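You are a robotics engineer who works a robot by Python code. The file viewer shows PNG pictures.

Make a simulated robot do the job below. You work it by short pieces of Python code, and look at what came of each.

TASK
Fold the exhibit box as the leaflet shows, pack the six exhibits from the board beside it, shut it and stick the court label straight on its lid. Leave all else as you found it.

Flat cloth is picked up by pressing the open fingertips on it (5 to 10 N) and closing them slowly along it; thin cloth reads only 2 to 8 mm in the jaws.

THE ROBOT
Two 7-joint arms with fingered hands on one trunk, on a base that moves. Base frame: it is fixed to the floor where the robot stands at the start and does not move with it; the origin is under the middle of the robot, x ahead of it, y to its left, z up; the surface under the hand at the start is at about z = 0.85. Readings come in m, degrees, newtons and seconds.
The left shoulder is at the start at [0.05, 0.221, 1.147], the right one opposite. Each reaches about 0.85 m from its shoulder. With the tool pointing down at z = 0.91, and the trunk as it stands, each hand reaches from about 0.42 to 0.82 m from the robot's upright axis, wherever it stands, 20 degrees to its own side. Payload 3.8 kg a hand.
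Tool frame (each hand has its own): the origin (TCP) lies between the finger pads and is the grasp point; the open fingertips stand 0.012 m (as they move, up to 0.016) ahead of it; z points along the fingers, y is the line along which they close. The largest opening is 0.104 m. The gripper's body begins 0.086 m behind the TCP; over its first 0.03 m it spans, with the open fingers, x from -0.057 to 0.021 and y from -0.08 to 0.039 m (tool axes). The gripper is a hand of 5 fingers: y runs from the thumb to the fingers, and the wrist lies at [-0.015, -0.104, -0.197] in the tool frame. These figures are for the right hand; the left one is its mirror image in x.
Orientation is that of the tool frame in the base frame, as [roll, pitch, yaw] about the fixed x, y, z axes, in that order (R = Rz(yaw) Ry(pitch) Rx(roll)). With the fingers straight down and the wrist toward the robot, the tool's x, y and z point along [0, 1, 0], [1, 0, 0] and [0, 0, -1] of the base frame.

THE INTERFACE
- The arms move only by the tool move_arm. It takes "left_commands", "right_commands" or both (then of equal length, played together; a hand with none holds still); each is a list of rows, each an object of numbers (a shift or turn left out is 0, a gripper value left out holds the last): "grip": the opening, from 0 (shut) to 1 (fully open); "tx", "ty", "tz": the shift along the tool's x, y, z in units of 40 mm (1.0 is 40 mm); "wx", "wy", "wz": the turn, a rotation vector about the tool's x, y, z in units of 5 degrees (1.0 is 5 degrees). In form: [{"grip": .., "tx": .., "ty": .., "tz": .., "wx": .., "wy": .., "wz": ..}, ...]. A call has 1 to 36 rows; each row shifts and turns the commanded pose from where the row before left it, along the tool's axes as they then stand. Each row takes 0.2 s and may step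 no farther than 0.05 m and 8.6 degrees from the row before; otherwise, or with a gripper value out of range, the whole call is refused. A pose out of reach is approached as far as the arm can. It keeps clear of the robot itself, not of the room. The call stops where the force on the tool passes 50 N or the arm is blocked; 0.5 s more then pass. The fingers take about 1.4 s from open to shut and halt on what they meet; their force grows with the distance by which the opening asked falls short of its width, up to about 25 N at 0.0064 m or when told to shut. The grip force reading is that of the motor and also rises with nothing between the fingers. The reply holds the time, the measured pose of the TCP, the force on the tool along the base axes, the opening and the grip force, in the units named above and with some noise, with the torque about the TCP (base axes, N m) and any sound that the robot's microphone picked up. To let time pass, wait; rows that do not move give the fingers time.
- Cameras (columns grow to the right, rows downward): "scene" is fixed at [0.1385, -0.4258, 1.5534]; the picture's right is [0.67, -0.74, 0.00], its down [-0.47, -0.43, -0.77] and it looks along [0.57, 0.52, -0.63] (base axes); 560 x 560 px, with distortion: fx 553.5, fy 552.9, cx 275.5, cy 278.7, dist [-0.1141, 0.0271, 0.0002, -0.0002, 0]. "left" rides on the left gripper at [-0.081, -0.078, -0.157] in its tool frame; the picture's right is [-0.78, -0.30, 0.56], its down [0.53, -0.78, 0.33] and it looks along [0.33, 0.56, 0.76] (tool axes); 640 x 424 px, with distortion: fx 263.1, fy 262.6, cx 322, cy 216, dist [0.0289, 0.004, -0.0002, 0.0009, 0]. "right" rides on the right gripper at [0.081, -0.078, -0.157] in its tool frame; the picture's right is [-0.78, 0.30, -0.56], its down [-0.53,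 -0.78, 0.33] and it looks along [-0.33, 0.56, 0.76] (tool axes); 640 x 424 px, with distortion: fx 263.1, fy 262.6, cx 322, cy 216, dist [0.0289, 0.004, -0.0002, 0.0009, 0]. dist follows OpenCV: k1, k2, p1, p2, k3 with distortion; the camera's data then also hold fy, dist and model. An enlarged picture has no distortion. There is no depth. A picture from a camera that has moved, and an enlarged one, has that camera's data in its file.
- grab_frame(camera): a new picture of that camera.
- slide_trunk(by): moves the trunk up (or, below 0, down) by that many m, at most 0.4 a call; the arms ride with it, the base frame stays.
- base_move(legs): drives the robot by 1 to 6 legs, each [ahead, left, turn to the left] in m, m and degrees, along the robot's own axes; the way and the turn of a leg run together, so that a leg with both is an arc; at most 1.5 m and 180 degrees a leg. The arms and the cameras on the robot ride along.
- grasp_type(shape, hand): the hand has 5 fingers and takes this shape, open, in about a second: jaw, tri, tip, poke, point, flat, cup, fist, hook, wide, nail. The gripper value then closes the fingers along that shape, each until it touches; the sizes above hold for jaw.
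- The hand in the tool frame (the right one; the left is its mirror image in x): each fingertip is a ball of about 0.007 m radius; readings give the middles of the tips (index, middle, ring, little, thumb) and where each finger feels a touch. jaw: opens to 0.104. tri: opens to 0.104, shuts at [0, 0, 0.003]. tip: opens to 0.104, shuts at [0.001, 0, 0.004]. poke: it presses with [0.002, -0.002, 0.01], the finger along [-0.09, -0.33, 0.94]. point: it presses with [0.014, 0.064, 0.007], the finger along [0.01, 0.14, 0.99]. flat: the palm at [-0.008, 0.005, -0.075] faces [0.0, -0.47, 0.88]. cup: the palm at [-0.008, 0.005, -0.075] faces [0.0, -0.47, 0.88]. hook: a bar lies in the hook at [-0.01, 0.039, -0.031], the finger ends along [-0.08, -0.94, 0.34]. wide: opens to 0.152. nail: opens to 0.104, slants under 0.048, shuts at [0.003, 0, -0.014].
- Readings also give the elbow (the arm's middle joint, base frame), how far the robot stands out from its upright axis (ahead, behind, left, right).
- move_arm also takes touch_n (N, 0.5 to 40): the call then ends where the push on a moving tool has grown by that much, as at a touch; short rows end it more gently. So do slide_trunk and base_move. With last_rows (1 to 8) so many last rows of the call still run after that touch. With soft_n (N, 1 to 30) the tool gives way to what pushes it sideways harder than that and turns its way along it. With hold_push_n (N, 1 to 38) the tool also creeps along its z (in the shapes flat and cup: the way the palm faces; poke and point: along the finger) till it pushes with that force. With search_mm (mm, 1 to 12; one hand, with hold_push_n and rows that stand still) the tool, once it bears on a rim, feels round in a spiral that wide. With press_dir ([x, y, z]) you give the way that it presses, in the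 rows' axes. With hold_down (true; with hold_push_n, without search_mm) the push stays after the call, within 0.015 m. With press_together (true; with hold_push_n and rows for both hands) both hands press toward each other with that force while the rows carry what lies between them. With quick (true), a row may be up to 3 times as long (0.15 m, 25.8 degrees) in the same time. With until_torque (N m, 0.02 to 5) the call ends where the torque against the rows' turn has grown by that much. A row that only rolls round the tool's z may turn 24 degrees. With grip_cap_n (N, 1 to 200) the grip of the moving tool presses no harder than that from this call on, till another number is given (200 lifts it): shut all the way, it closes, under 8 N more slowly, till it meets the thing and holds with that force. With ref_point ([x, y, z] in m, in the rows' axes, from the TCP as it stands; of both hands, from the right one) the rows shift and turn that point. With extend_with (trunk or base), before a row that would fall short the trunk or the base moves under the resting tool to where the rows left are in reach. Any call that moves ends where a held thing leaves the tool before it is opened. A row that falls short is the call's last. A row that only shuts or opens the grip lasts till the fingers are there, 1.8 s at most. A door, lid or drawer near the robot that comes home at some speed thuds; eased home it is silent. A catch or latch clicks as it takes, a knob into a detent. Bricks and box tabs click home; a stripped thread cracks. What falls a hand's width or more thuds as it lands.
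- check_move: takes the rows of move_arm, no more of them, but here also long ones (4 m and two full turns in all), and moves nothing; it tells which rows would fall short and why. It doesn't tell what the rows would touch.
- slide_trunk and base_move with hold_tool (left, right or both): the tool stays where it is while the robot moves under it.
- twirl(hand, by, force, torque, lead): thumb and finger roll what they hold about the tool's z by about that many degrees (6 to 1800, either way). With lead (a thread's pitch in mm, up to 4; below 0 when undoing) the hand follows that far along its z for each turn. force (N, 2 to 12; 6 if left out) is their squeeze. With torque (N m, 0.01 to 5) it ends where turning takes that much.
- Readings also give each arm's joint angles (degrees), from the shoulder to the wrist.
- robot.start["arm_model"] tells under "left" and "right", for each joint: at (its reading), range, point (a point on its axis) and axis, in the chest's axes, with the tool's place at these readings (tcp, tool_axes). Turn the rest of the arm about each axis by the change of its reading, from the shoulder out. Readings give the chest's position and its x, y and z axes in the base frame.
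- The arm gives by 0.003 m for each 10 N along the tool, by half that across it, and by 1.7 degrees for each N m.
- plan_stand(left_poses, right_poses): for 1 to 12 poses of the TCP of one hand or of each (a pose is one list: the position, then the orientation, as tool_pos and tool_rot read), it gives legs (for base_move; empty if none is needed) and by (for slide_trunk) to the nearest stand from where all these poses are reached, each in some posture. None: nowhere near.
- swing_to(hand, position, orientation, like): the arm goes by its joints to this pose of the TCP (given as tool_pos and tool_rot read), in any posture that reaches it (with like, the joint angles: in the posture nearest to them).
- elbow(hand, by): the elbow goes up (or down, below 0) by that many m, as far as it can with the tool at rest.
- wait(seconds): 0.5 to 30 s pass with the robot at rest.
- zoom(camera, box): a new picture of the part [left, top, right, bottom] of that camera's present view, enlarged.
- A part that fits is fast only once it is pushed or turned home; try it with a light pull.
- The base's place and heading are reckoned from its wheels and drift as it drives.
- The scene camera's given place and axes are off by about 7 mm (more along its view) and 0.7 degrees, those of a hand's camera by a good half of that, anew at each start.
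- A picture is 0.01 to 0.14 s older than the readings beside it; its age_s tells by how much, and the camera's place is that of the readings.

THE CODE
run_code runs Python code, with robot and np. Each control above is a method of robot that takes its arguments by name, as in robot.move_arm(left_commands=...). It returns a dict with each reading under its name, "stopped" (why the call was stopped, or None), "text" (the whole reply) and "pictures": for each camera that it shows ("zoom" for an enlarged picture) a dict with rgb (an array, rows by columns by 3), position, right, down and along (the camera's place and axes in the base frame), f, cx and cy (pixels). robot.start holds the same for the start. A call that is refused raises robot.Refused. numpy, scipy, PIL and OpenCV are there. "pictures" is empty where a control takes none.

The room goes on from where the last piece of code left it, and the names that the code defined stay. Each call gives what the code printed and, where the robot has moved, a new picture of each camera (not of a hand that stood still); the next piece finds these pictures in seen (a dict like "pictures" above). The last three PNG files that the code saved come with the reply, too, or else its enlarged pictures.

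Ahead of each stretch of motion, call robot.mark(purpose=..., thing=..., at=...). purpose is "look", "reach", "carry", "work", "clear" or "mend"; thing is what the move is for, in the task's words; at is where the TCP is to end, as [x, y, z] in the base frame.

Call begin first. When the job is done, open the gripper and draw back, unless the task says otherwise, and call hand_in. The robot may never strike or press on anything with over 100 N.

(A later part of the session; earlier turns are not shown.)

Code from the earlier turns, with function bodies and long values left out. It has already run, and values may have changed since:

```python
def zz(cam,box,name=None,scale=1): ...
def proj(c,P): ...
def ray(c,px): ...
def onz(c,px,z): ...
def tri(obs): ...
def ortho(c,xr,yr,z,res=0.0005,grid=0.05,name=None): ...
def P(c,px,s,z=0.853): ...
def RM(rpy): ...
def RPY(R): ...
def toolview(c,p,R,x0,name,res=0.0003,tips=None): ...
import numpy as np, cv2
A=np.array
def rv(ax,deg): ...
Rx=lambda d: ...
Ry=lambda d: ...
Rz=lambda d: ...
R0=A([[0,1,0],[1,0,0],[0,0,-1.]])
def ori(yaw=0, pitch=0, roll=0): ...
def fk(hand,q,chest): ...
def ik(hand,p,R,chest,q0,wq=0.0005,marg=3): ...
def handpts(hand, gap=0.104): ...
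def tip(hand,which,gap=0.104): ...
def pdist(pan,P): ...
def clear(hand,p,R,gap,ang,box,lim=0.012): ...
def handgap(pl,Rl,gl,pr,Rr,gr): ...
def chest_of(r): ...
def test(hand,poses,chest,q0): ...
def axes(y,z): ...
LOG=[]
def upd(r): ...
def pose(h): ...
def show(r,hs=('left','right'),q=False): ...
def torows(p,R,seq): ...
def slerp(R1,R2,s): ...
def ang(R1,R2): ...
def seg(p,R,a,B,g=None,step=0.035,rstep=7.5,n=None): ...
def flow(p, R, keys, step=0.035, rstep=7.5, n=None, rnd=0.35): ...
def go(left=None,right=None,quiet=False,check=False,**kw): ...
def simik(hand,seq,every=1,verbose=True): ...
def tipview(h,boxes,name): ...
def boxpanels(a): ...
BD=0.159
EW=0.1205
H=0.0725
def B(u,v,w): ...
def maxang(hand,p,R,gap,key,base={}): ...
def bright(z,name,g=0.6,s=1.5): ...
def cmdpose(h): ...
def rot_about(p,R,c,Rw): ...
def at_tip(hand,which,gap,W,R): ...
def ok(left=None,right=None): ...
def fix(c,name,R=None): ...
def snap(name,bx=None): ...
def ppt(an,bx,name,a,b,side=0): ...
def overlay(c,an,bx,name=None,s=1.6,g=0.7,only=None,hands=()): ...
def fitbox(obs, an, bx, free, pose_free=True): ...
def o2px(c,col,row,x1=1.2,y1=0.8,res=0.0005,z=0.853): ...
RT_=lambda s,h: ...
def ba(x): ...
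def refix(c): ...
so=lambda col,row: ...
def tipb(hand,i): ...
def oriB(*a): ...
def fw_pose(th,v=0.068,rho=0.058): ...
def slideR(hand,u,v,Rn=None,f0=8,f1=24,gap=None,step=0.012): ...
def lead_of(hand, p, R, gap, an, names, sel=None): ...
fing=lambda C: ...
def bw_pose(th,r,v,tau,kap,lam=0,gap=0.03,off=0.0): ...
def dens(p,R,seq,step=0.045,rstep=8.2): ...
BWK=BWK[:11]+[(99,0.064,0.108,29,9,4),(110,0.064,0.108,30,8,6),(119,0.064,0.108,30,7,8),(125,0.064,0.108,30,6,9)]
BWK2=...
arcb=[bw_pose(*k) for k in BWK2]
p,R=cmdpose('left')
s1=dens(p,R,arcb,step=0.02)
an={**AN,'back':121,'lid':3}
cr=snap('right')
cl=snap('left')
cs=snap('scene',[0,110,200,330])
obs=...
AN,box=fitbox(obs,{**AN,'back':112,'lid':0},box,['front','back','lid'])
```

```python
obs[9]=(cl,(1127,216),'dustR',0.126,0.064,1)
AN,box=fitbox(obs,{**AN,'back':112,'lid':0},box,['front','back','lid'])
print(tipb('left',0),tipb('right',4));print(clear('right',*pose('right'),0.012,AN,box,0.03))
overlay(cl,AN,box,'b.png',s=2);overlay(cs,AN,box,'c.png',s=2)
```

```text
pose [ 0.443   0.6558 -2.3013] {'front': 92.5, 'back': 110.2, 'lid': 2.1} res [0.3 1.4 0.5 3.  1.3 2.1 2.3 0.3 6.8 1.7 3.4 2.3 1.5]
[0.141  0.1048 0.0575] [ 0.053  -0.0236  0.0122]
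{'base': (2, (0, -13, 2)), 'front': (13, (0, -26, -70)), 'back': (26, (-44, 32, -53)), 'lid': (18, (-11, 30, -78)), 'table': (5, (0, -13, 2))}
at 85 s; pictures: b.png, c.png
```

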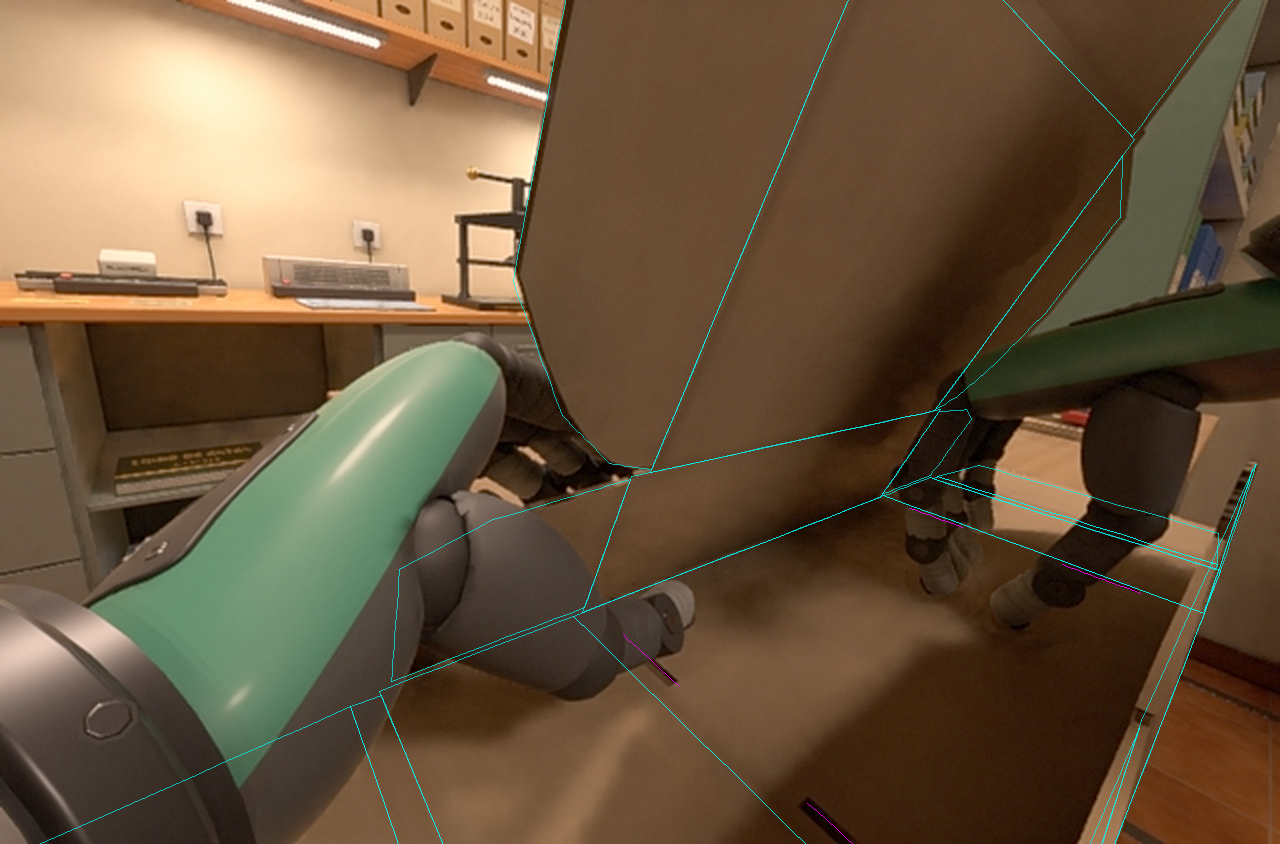

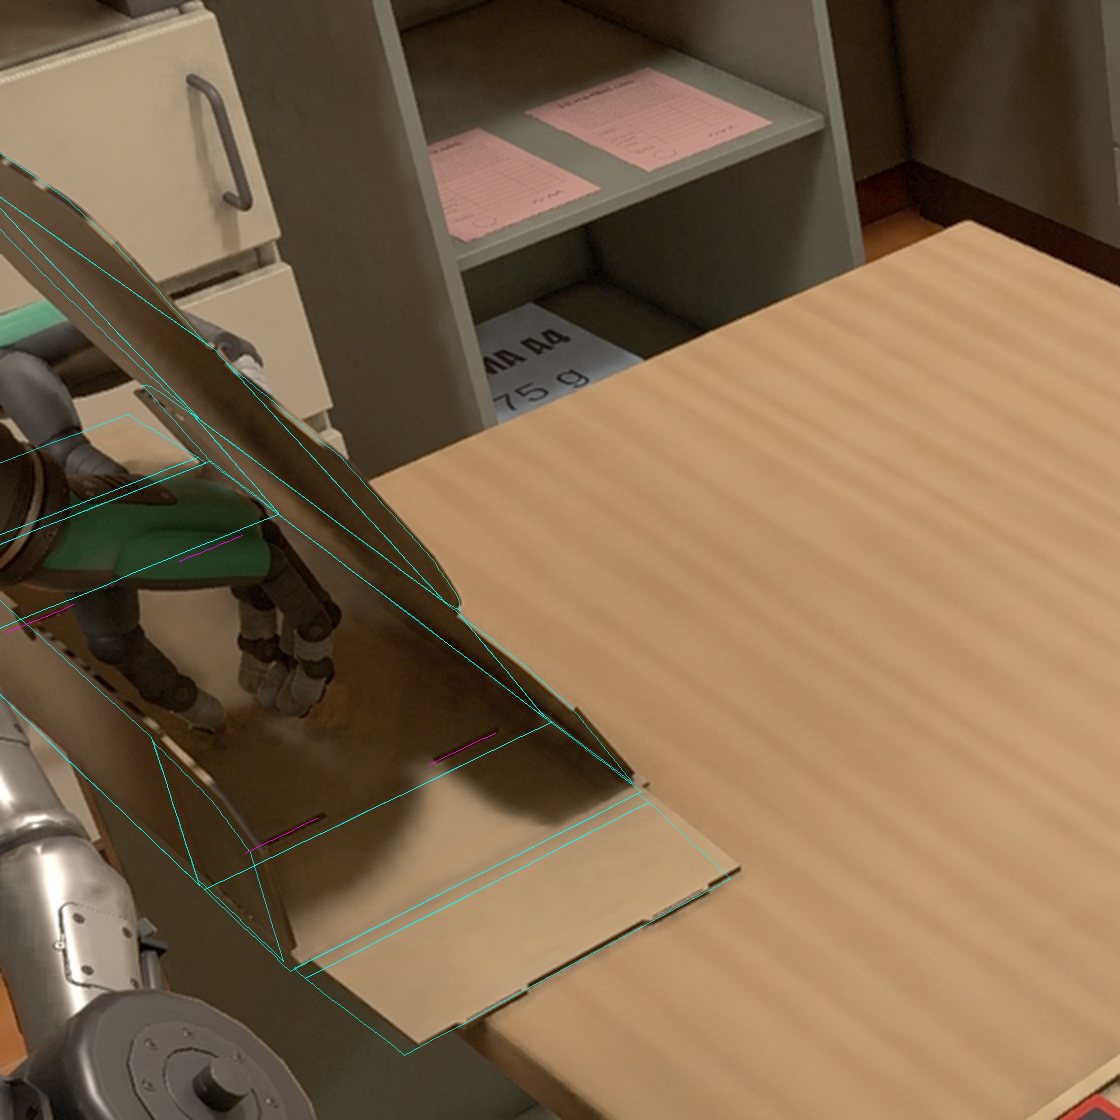

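```python
def press(hand,seq,f):
    R=seq[-1][1];return go(**{hand:seq},hold_push_n=f,hold_down=True,press_dir=(R.T@A([0,0,-1.])).tolist())
p,R=pose('right');c=p+R@A([0.004,-0.017,0.0116])
p1,R1=rot_about(p,R,c,rv(box[1][:,1],-7))
print(clear('right',p1,R1,0.012,{**AN,'back':127},box,0.03))
press('right',seg(p,R,p1,R1,None,n=3),26)
BWK2=[(124,0.063,0.105,30,6,9),(131,0.063,0.105,30,5,13),(137,0.063,0.105,29,4,17)]
arcb=[bw_pose(*k) for k in BWK2]
for k,s in zip(BWK2,arcb):print(clear('left',*s,{**AN,'back':k[0]},box,0.008))
p,R=pose('left');s1=dens(p,R,arcb[:2],step=0.006)
r=go(left=s1+[s1[-1]]*3)
an={**AN,'back':124,'lid':0};cr=snap('right');overlay(cr,an,box,'a.png',s=2,hands=('left',));cl=snap('left');overlay(cl,an,box,'b.png',s=2);cs=snap('scene',[0,110,200,330]);overlay(cs,an,box,'c.png',s=2)
```

```text
{'base': (2, (0, -13, 2)), 'front': (3, (0, -26, -70)), 'back': (15, (-11, 32, -36)), 'lid': (-10, (-11, 30, -78)), 'tuck': (14, (-15, -60, -145)), 'table': (5, (0, -13, 2))}
t 86.0 stopped: None [('left_touch', [[-0.0073, 0.0155, 0.0037], None, None, None, None]), ('right_touch', [None, None, None, None, [0.0015, -0.0165, 0.0122]])]
  left [0.5751, 0.7673, 0.894] [130.8, 41.4, 36.2] F [1.3, -1.0, 1.3] T [-0.02, 0.03, 0.0] gap 0.0316 gf 0.0 
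  right [0.5038, 0.63, 0.8676] [168.5, -0.1, 91.3] F [-0.4, 4.7, 24.4] T [0.1, 0.3, -0.02] gap 0.013 gf 0.0 
  >> ["right joints allow a turn about the tool's z of: [40.0, -260.0]"]
    right off aim [-2.5 -0.5  0.3] 0.1
{'back': (0, (-6, 22, 4)), 'backearL': (4, (28, 22, 0)), 'lid': (4, (-6, 24, -3)), 'dustL': (5, (-6, 24, -3))}
{'back': (0, (-6, 22, 4)), 'backearL': (3, (28, 22, 0)), 'lid': (4, (-6, 24, -3)), 'dustL': (5, (-6, 24, -3))}
{'back': (0, (-6, 22, 4)), 'backearL': (3, (28, 22, 0)), 'lid': (5, (-6, 24, -3)), 'dustL': (6, (-6, 24, -3))}
t 88.1 stopped: None [('left_touch', [[-0.007, 0.0192, 0.005], [0.0097, 0.0158, 0.0066], None, None, None]), ('right_touch', [None, [-0.0098, 0.0405, -0.0829], None, None, [0.0031, -0.0157, 0.0111]])]
  left [0.5589, 0.7671, 0.8883] [130.5, 37.6, 35.3] F [5.8, 1.8, 2.6] T [-0.05, 0.04, 0.1] gap 0.0305 gf 0.2 
  right [0.5028, 0.6286, 0.8683] [168.5, 0.0, 91.4] F [-2.2, 1.0, 26.3] T [0.04, 0.25, 0.02] gap 0.0148 gf 0.1 
  >> ["left joints allow a turn about the tool's z of: [140.0, -190.0]"]
    left off aim [ 0.9 -0.2 -1.1] 0.2
at 88 s; pictures: scene, right, left, a.png, b.png, c.png
```

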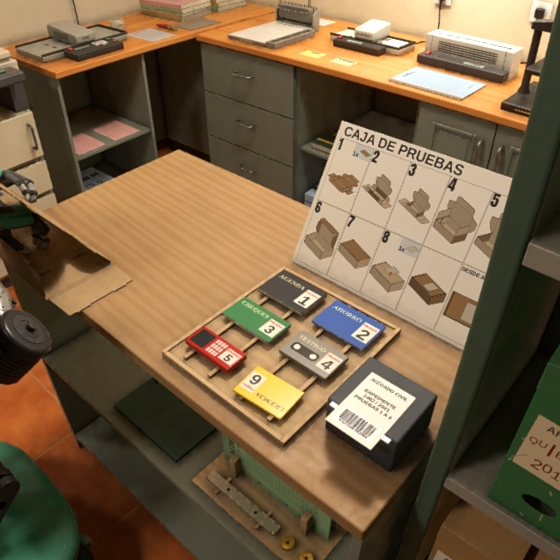

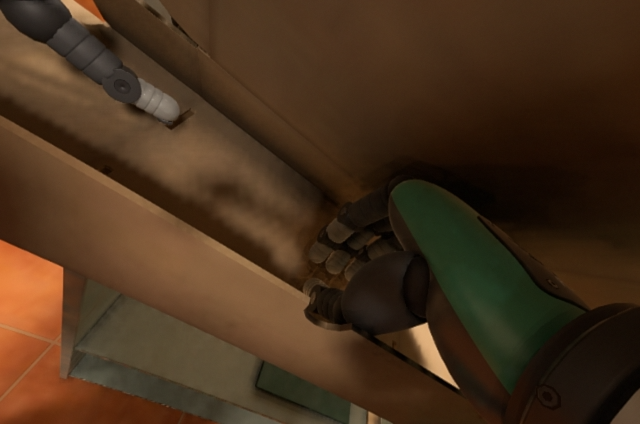

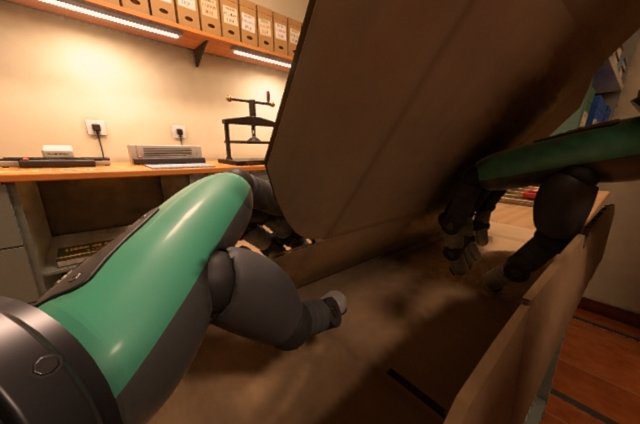

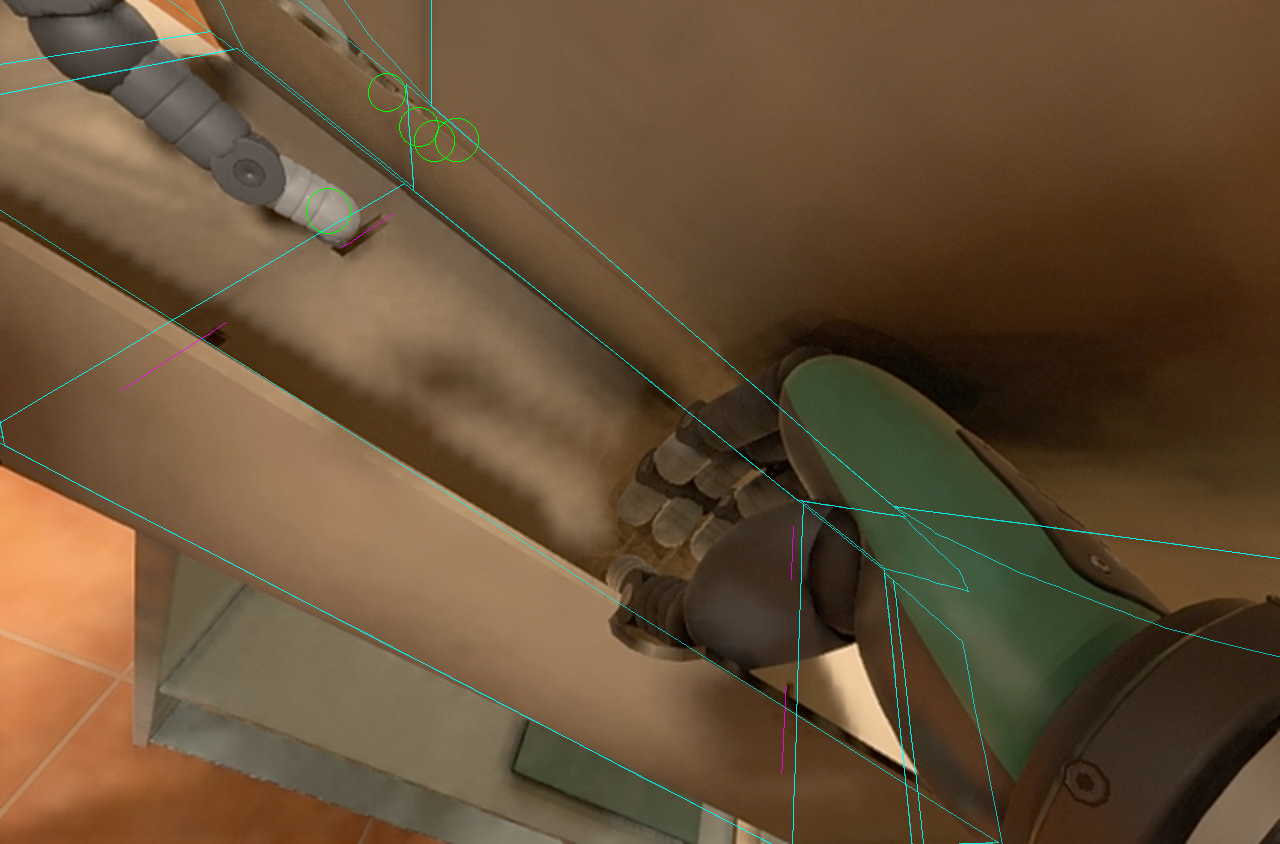

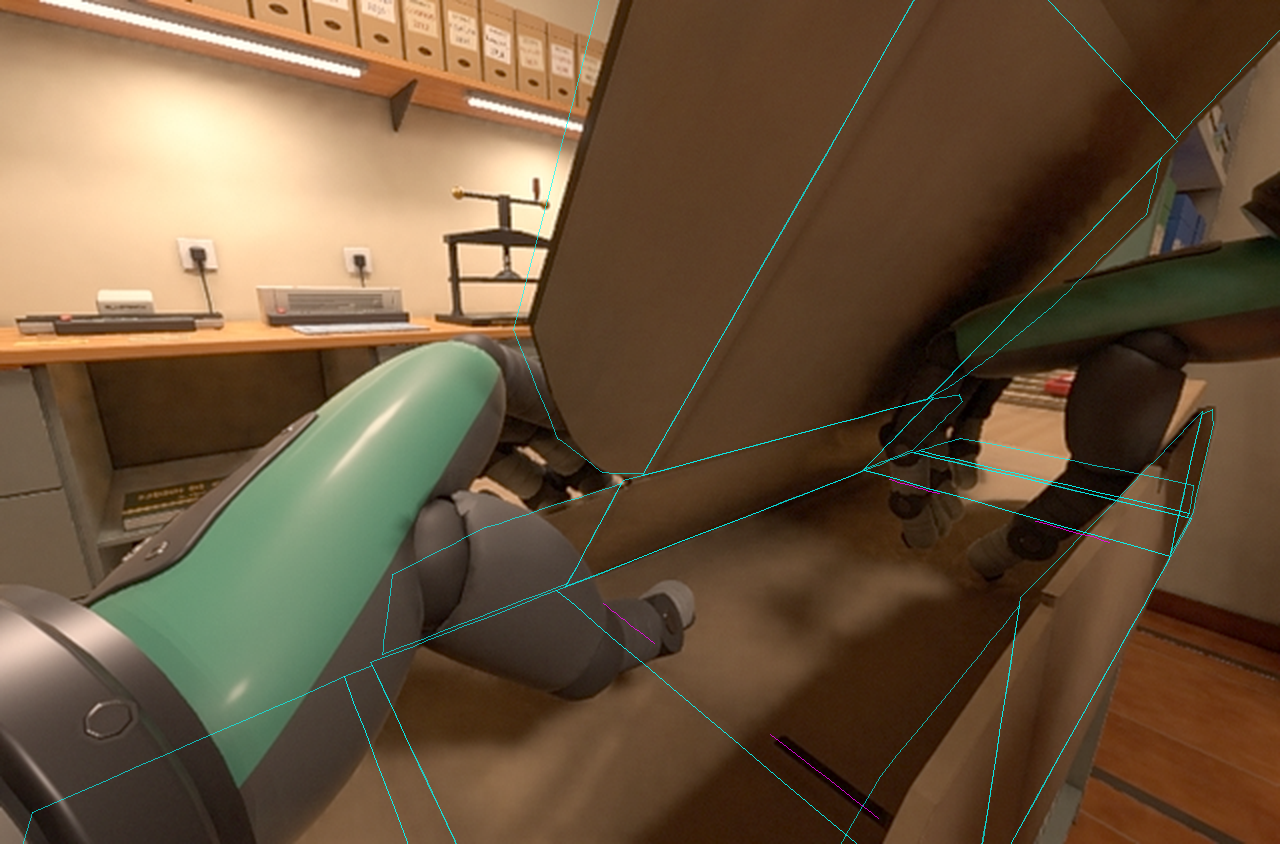

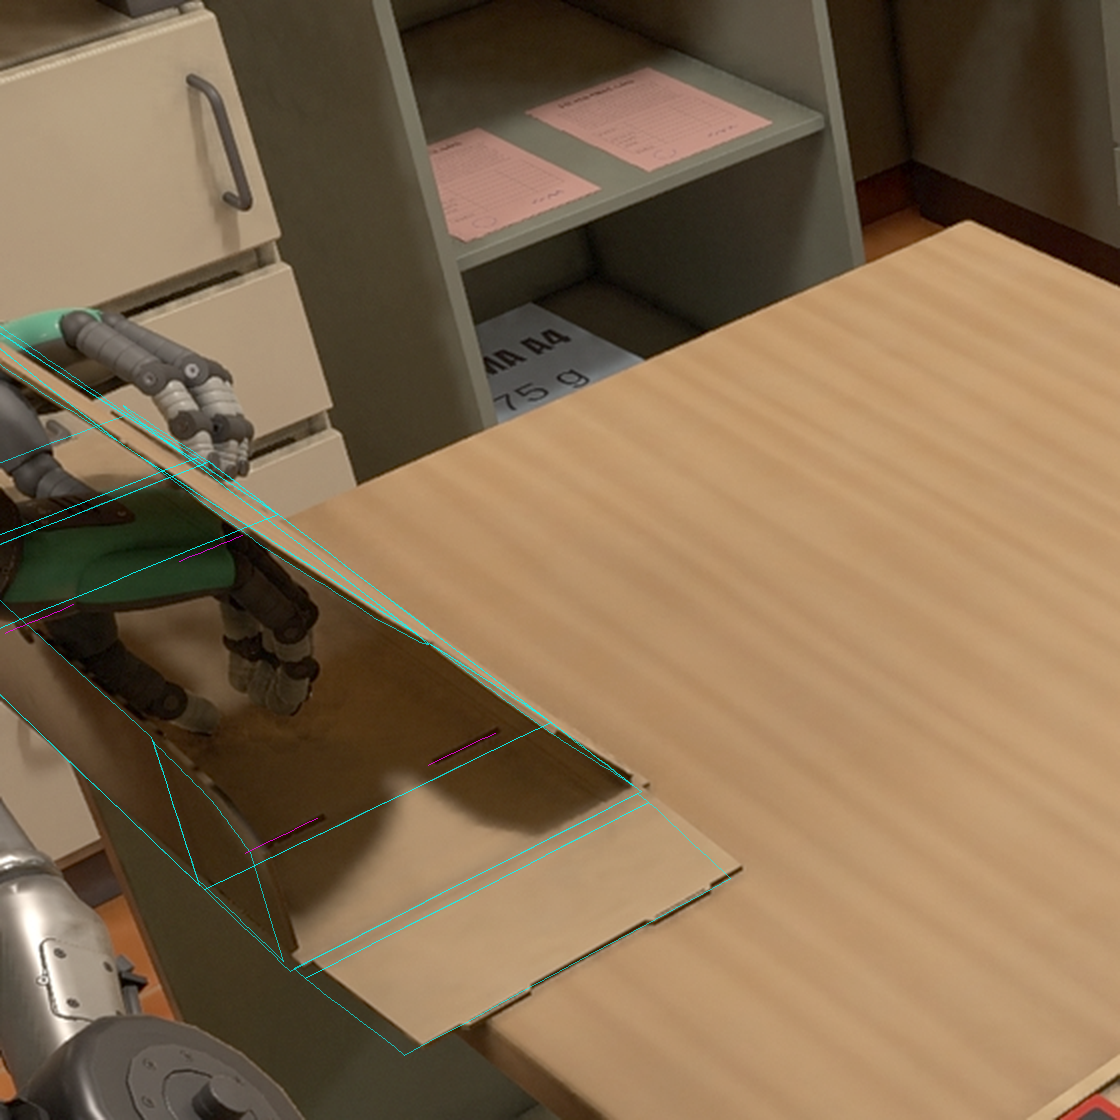

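```python
p,R=cmdpose('left')
seq=[bw_pose(136,0.063,0.105,29,4,16)]*2+[bw_pose(*k) for k in [(122,0.061,0.107,30,6,14),(106,0.058,0.112,32,6,12),(90,0.055,0.12,36,4,10),(76,0.054,0.13,40,0,10)]]
s1=dens(p,R,seq,step=0.02)
r=go(left=s1)
an={**AN,'back':87,'lid':0};cr=snap('right');overlay(cr,an,box,'a.png',s=2,hands=('left',));cl=snap('left');overlay(cl,an,box,'b.png',s=2);cs=snap('scene',[0,110,200,330]);overlay(cs,an,box,'c.png',s=2)
```

```text
t 91.0 stopped: None [('right_touch', [None, None, None, None, [0.0041, -0.0162, 0.0133]])]
  left [0.6078, 0.7895, 0.9087] [-148.8, 47.9, 103.5] F [1.1, 0.4, 0.2] T [0.0, -0.06, 0.0] gap 0.03 gf 0.1 
  right [0.5041, 0.6291, 0.8693] [168.5, -0.1, 91.3] F [-0.3, -0.5, 27.6] T [0.09, 0.36, 0.0] gap 0.0103 gf 0.2 
  >> ["left joints allow a turn about the tool's z of: [80.0, -110.0]"]
    left off aim [-0.3  0.8  1.6] 0.3
at 91 s; pictures: scene, right, left, a.png, b.png, c.png
```

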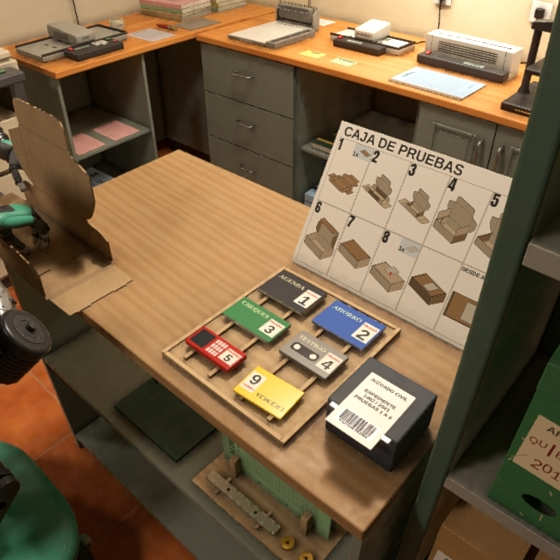

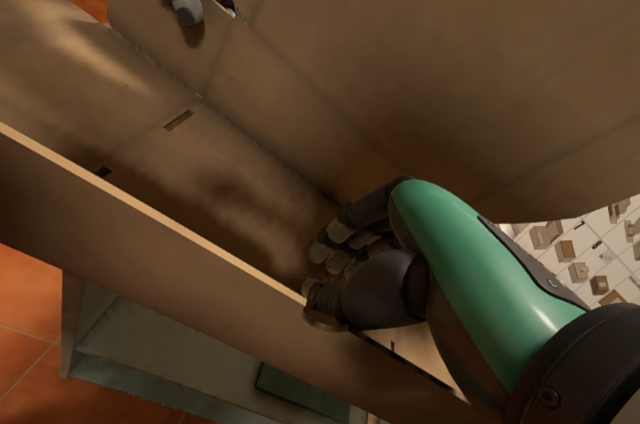

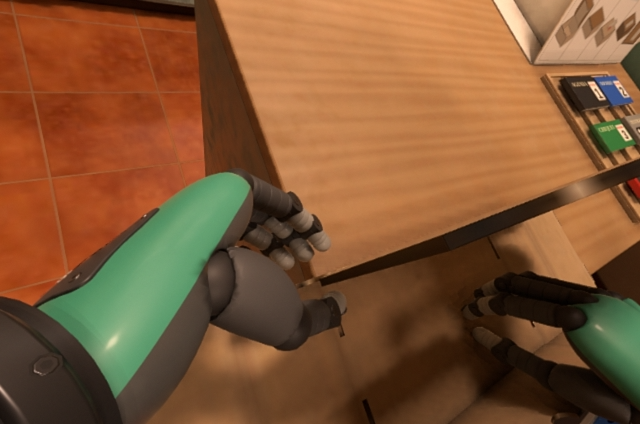

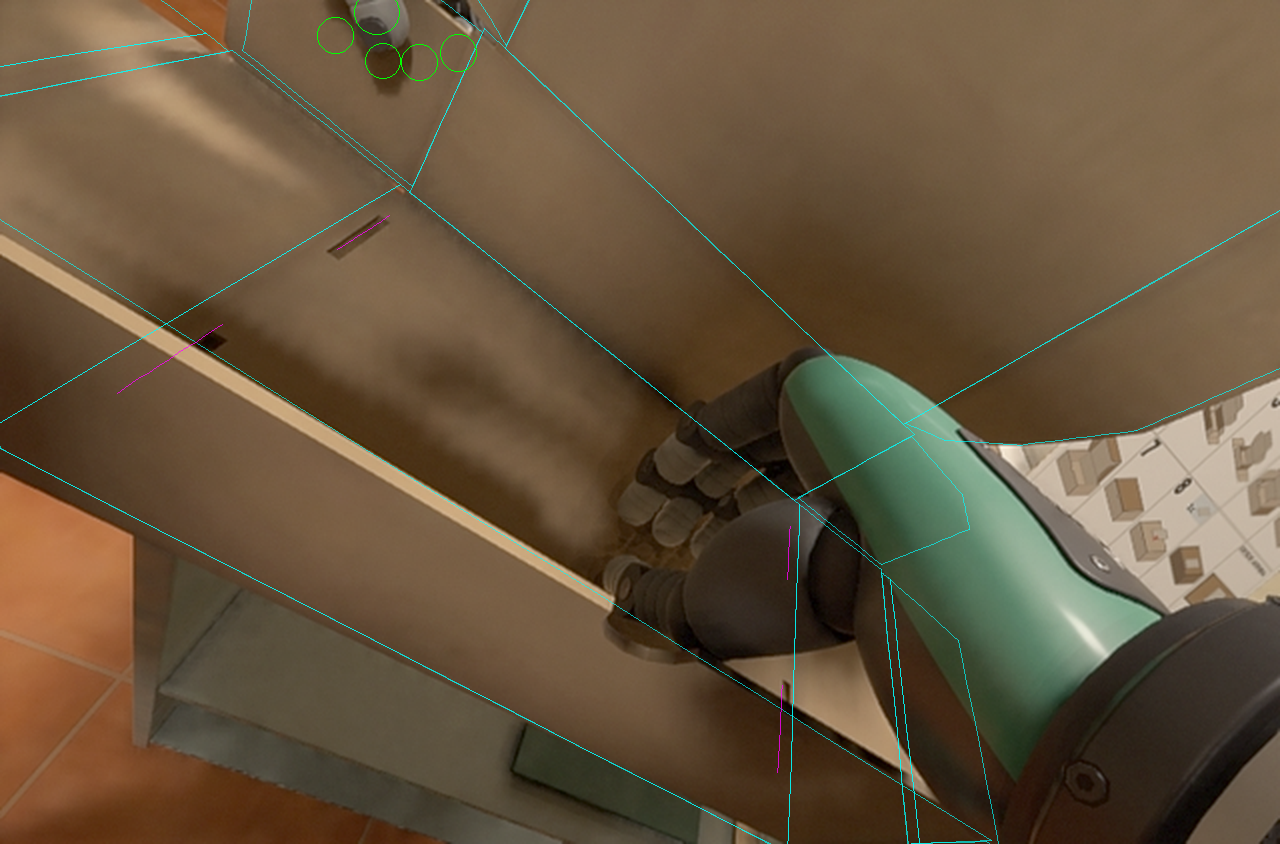

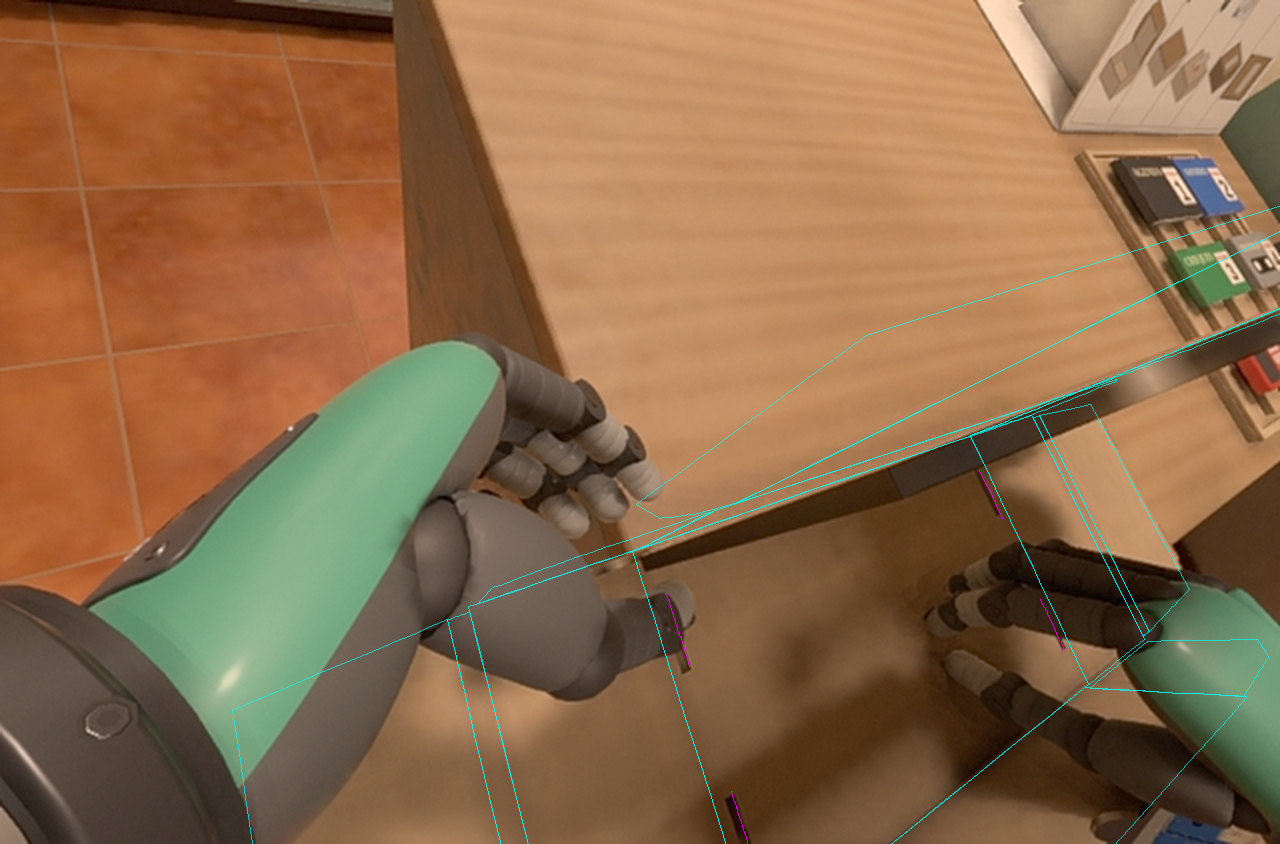

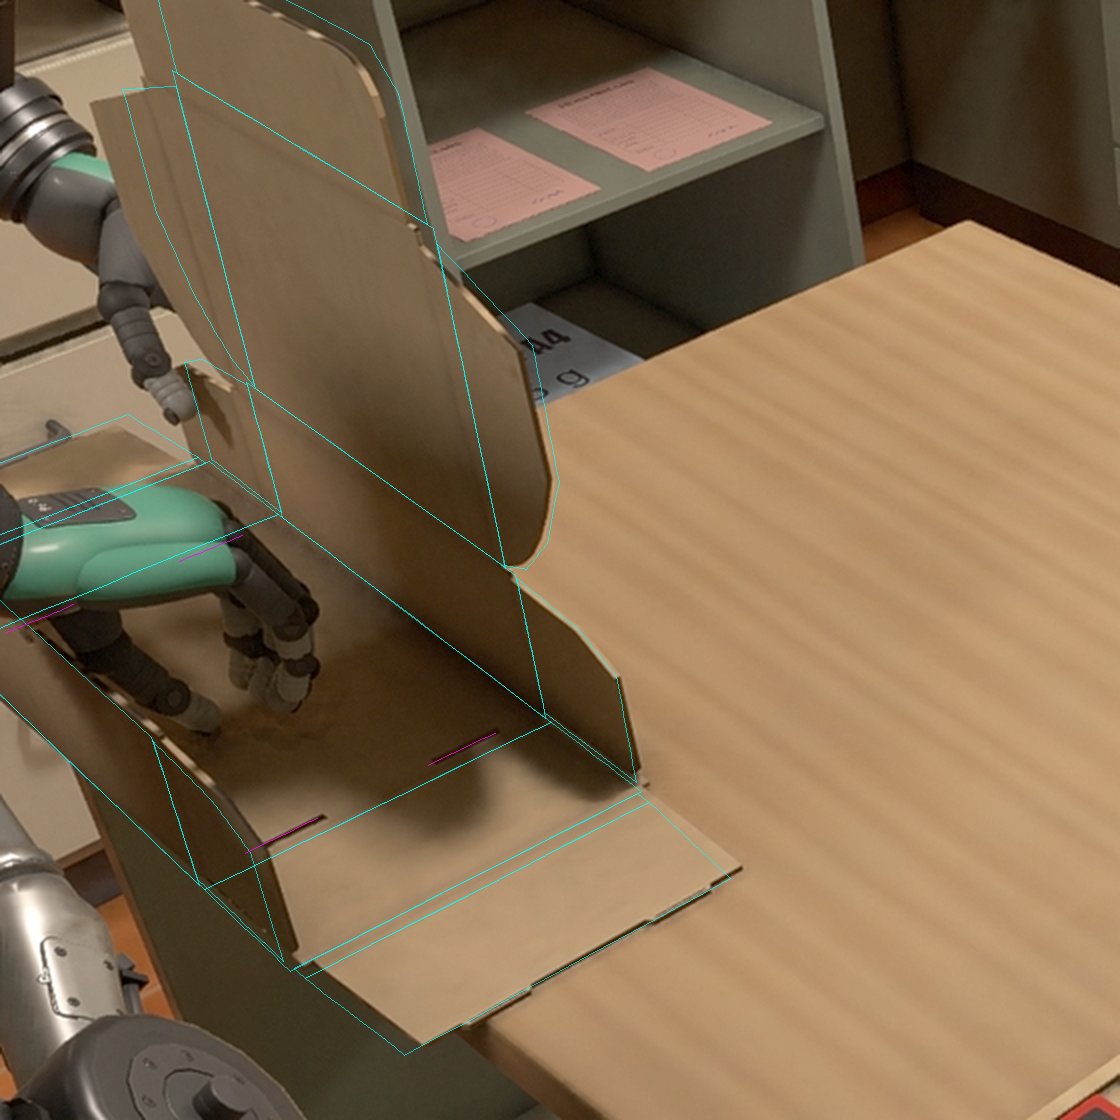

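```python
obs=[(cr,(222,337),'base',0.1165,0.054,1),(cr,(333,256),'base',0.1165,0.105,1),(cr,(385,219),'base',0.1165,0.137,1),(cr,(786,682),'base',-0.1165,0.054,1),(cr,(612,603),'front',0.011,H,0),
 (cl,(686,671),'base',0.1165,0.105,1),(cl,(730,794),'base',0.1165,0.054,1),(cl,(896,484),'dustL',0.067,0.064,0),
 (cs,(510,568),'lid',-0.112,0,0),(cs,(741,868),'innerR',0.153,0.067,1),(cs,(424,1043),'innerR',0.007,0.067,1),(cs,(414,226),'lid',-0.111,0.151,0),(cs,(143,78),'lid',0.111,0.151,0),(cs,(92,101),'dustL',0.126,0.064,0),(cs,(521,352),'dustR',0.126,0.064,0),(cs,(497,731),'base',-0.1165,0.137,1),(cs,(324,817),'base',-0.1165,0.054,1),(cs,(619,679),'backearR',0.056,0.073,0)]
AN,box=fitbox(obs,{**AN,'back':88,'lid':2,'dustL':0},box,['front','back','lid','dustL'])
def ear_pose(hand,which,phi,rho=0.048,w=0.047,tilt=35,gap=0.05,yaw=0,off=0.0):
    s=1 if hand=='left' else -1;sd='L' if s>0 else 'R';t=np.radians(phi)
    e=1 if which=='front' else -1;u0=0 if which=='front' else BD
    d=A([e*np.sin(t),s*np.cos(t),0]);n=A([e*np.cos(t),-s*np.sin(t),0])
    c=A([u0,s*EW,w])+rho*d-(0.0085+off)*n
    Rb=Rz(-s*yaw)@Rx(-s*tilt)@R0
    return B(*(c-Rb@tip(hand,'thumb' if which=='front' else 'index',gap))),box[1]@Rb,gap
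pr,Rr=pose('right')
EB=[(0,40,0,0.008),(0,40,0,0),(20,40,0,0),(40,38,0,0),(60,36,0,0),(80,35,0,0),(100,35,0,0),(118,35,0,0),(133,35,0,0),(146,35,0,0)]
eb=[ear_pose('left','back',a,tilt=t,yaw=y,off=o) for a,t,y,o in EB]
for k,s in zip(EB,eb):
    an={**AN,'backearL':k[0]};print(k[0],lead_of('left',*s,an,['backearL'],fing),clear('left',*s,an,box,0.008),round(float(handgap(*s,pr,Rr,0.01)),3))
EF=[(0,35,0,0.008),(0,35,0,0),(20,35,0,0),(40,35,0,0),(60,35,0,0),(80,35,0,0),(100,35,0,0),(118,35,0,0),(133,35,0,0),(146,35,0,0)]
ef=[ear_pose('left','front',a,tilt=t,yaw=y,off=o) for a,t,y,o in EF]
for k,s in zip(EF,ef):
    an={**AN,'backearL':100,'frontearL':k[0]};print(k[0],lead_of('left',*s,an,['frontearL'],lambda C:C[:,1]<-0.005),clear('left',*s,an,box,0.008),round(float(handgap(*s,pr,Rr,0.01)),3))
simik('left',eb+ef,3);
```

```text
pose [ 0.4419  0.6559 -3.3126] {'front': 92.5, 'back': 77.6, 'lid': 3.7, 'dustL': 52.2} res [ 3.9  4.   4.2  4.8  3.2  4.6  2.3 27.   3.   3.7  5.4 12.  15.9  2.1  9.8  1.6  2.1  1.9]
0 {'backearL': (4, (-6, 35, -16))} {'backearL': (-4, (-6, 35, -16))} 0.168
0 {'backearL': (12, (-6, 35, -16))} {'backearL': (-8, (11, 35, -15))} 0.164
20 {'backearL': (9, (-6, 32, 4))} {'backearL': (-8, (-6, 34, -9))} 0.156
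40 {'backearL': (7, (-6, 32, 4))} {'backearL': (-7, (-6, 32, 4))} 0.139
60 {'backearL': (4, (-6, 32, 4))} {'backearL': (-4, (-6, 32, 4))} 0.119
80 {'backearL': (2, (-6, 32, 4))} {'backearL': (-2, (-6, 32, 4))} 0.101
100 {'backearL': (-1, (-6, 32, 4))} {'backearL': (1, (-6, 32, 4))} 0.087
118 {'backearL': (-4, (-6, 32, 4))} {'backearL': (4, (-6, 32, 4))} 0.076
133 {'backearL': (-6, (-6, 32, 4))} {'backearL': (6, (-6, 32, 4))} 0.072
146 {'backearL': (-7, (-6, 32, 4))} {'backearL': (7, (-6, 32, 4))} 0.071
0 {'frontearL': (-10, (0, -33, -14))} {} 0.111
0 {'frontearL': (-2, (0, -33, -14))} {'frontearL': (2, (0, -33, -14))} 0.111
20 {'frontearL': (-2, (0, -32, 2))} {'frontearL': (2, (0, -32, 2))} 0.113
40 {'frontearL': (-1, (0, -32, 2))} {'frontearL': (1, (0, -32, 2))} 0.111
60 {'frontearL': (-1, (0, -32, 2))} {'frontearL': (1, (0, -32, 2))} 0.105
80 {'frontearL': (0, (0, -32, 2))} {'frontearL': (0, (0, -32, 2))} 0.096
100 {'frontearL': (1, (0, -32, 2))} {'frontearL': (-1, (0, -32, 2)), 'backearL': (-5, (-6, 32, 4))} 0.085
118 {'frontearL': (1, (0, -32, 2))} {'frontearL': (-1, (0, -32, 2)), 'backearL': (-8, (-6, 35, -16))} 0.073
133 {'frontearL': (2, (0, -32, 2))} {'frontearL': (-2, (0, -32, 2)), 'backearL': (-8, (11, 34, -9))} 0.062
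146 {'frontearL': (2, (0, -32, 2))} {'frontearL': (-2, (0, -32, 2)), 'backearL': (-9, (11, 37, -26))} 0.053
0 [ 14.  46.   3. 105.  78. -65.  19.] err 0.000 0.0 [0.18 1.   0.95]
3 [  2.  50.   9. 115.  78. -62.  22.] err 0.000 0.0 [0.14 1.02 0.96]
6 [ -2.  53.   7. 125.  70. -59.  32.] err 0.000 0.0 [0.13 1.02 0.97]
9 [  7.  53.  -4. 125.  64. -58.  39.] err 0.000 0.0 [0.16 1.02 0.97]
12 [-14.  46.  24. 128.  76. -65.  22.] err 0.000 0.0 [0.08 1.01 0.96]
15 [ -2.  51.   9. 125.  71. -61.  30.] err 0.000 0.0 [0.13 1.02 0.97]
18 [  1.  53.   2. 129.  64. -59.  39.] err 0.000 0.0 [0.14 1.02 0.97]
19 [ -0.  55.   1. 131.  63. -56.  42.] err 0.000 0.0 [0.14 1.03 0.98]
at 91 s; pictures: none, as the robot has not moved
```

```python
obs[7]=(cl,(896,484),'dustL',0.126,0.064,0)
AN,box=fitbox(obs,{**AN,'back':88,'lid':2,'dustL':0},box,['front','back','lid','dustL'])
overlay(cs,AN,box,'c.png',s=2);overlay(cr,AN,box,'a.png',s=2)
```

```text
pose [ 0.4431  0.6536 -1.0382] {'front': 92.2, 'back': 88.6, 'lid': 1.3, 'dustL': 0.5} res [1.7 1.3 0.9 1.  1.3 2.4 2.2 1.9 0.9 0.5 0.6 1.6 0.9 0.8 0.6 0.6 0.2 1.1]
at 91 s; pictures: c.png, a.png
```

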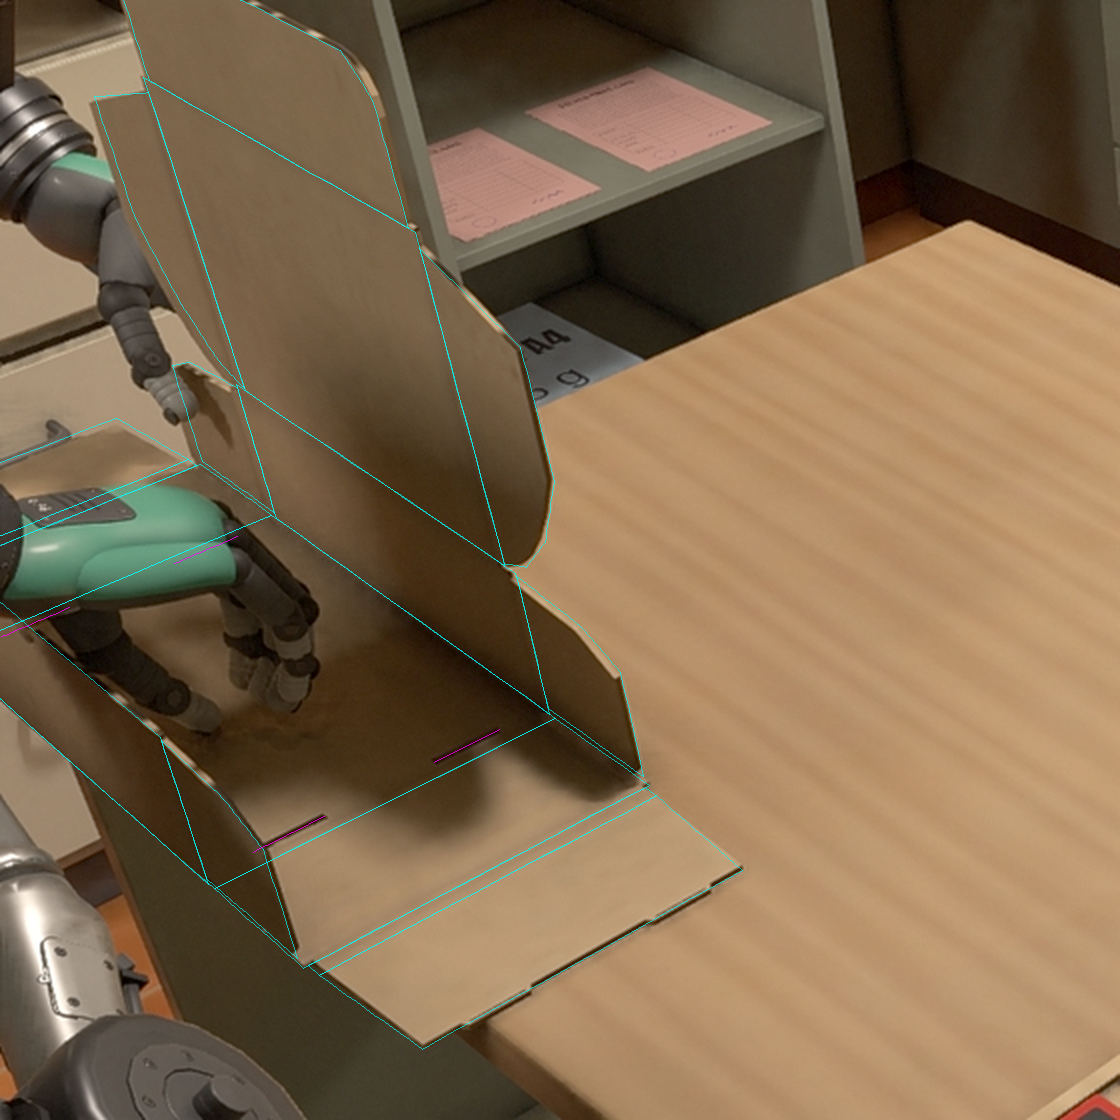

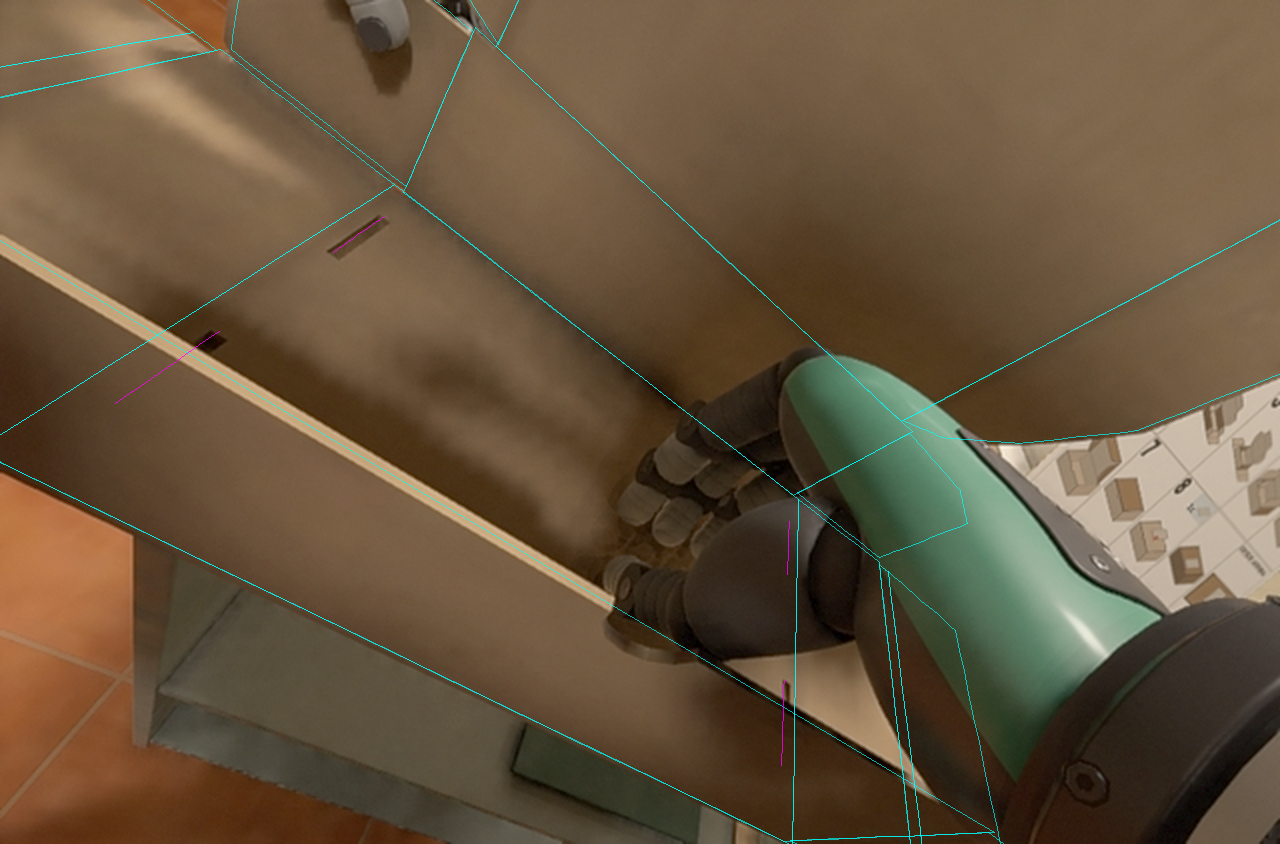

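```python
EB=[(0,42,0.004),(15,41,0),(32,40,0),(50,38,0),(68,36,0),(86,35,0),(104,35,0),(120,35,0),(134,35,0),(145,35,0),(152,35,0)]
eb=[ear_pose('left','back',a,tilt=t,off=o,w=0.041) for a,t,o in EB]
for k,s in zip(EB,eb):
    an={**AN,'backearL':k[0]};print(k[0],clear('left',*s,an,box,0.006),round(float(handgap(*s,pr,Rr,0.01)),3))
p,R=pose('left');s1=dens(p,R,eb,step=0.02)
assert ok(left=s1)
robot.mark(purpose='work',thing='exhibit box, back left ear',at=eb[-1][0].tolist())
r=go(left=s1+[s1[-1]]*2)
an={**AN,'backearL':144};cr=snap('right');overlay(cr,an,box,'a.png',s=2,hands=('left',));cl=snap('left');overlay(cl,an,box,'b.png',s=2)
```

```text
0 {'backearL': (3, (-6, 32, 4))} 0.165
15 {'backearL': (-1, (-6, 32, 4))} 0.155
32 {'backearL': (-1, (-6, 32, 4))} 0.143
50 {'backearL': (-1, (-6, 32, 4))} 0.125
68 {'backearL': (0, (-6, 32, 4))} 0.107
86 {'backearL': (0, (-6, 32, 4))} 0.09
104 {'backearL': (0, (-6, 32, 4))} 0.077
120 {'backearL': (0, (-6, 32, 4))} 0.069
134 {'backearL': (1, (-6, 32, 4))} 0.065
145 {'backearL': (1, (-6, 32, 4))} 0.064
152 {'backearL': (1, (-6, 32, 4))} 0.065
t 94.5 stopped: None [('left_touch', [[-0.01, 0.0373, 0.0067], None, None, None, None]), ('right_touch', [None, None, None, None, [0.0033, -0.0144, 0.0115]])]
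  left [0.5411, 0.7432, 0.892] [179.6, 35.0, 89.2] F [-2.6, 7.2, 3.7] T [-0.05, -0.12, 0.21] gap 0.0497 gf 0.0 
  right [0.5025, 0.6291, 0.8664] [168.4, 0.0, 91.3] F [-0.3, -0.8, 26.9] T [0.03, 0.35, -0.01] gap 0.0148 gf 0.0 
  >> ["left joints allow a turn about the tool's z of: [200.0, -130.0]"]
    left off aim [-0.3  2.3  1.6] 0.6
at 94 s; pictures: scene, right, left, a.png, b.png
```

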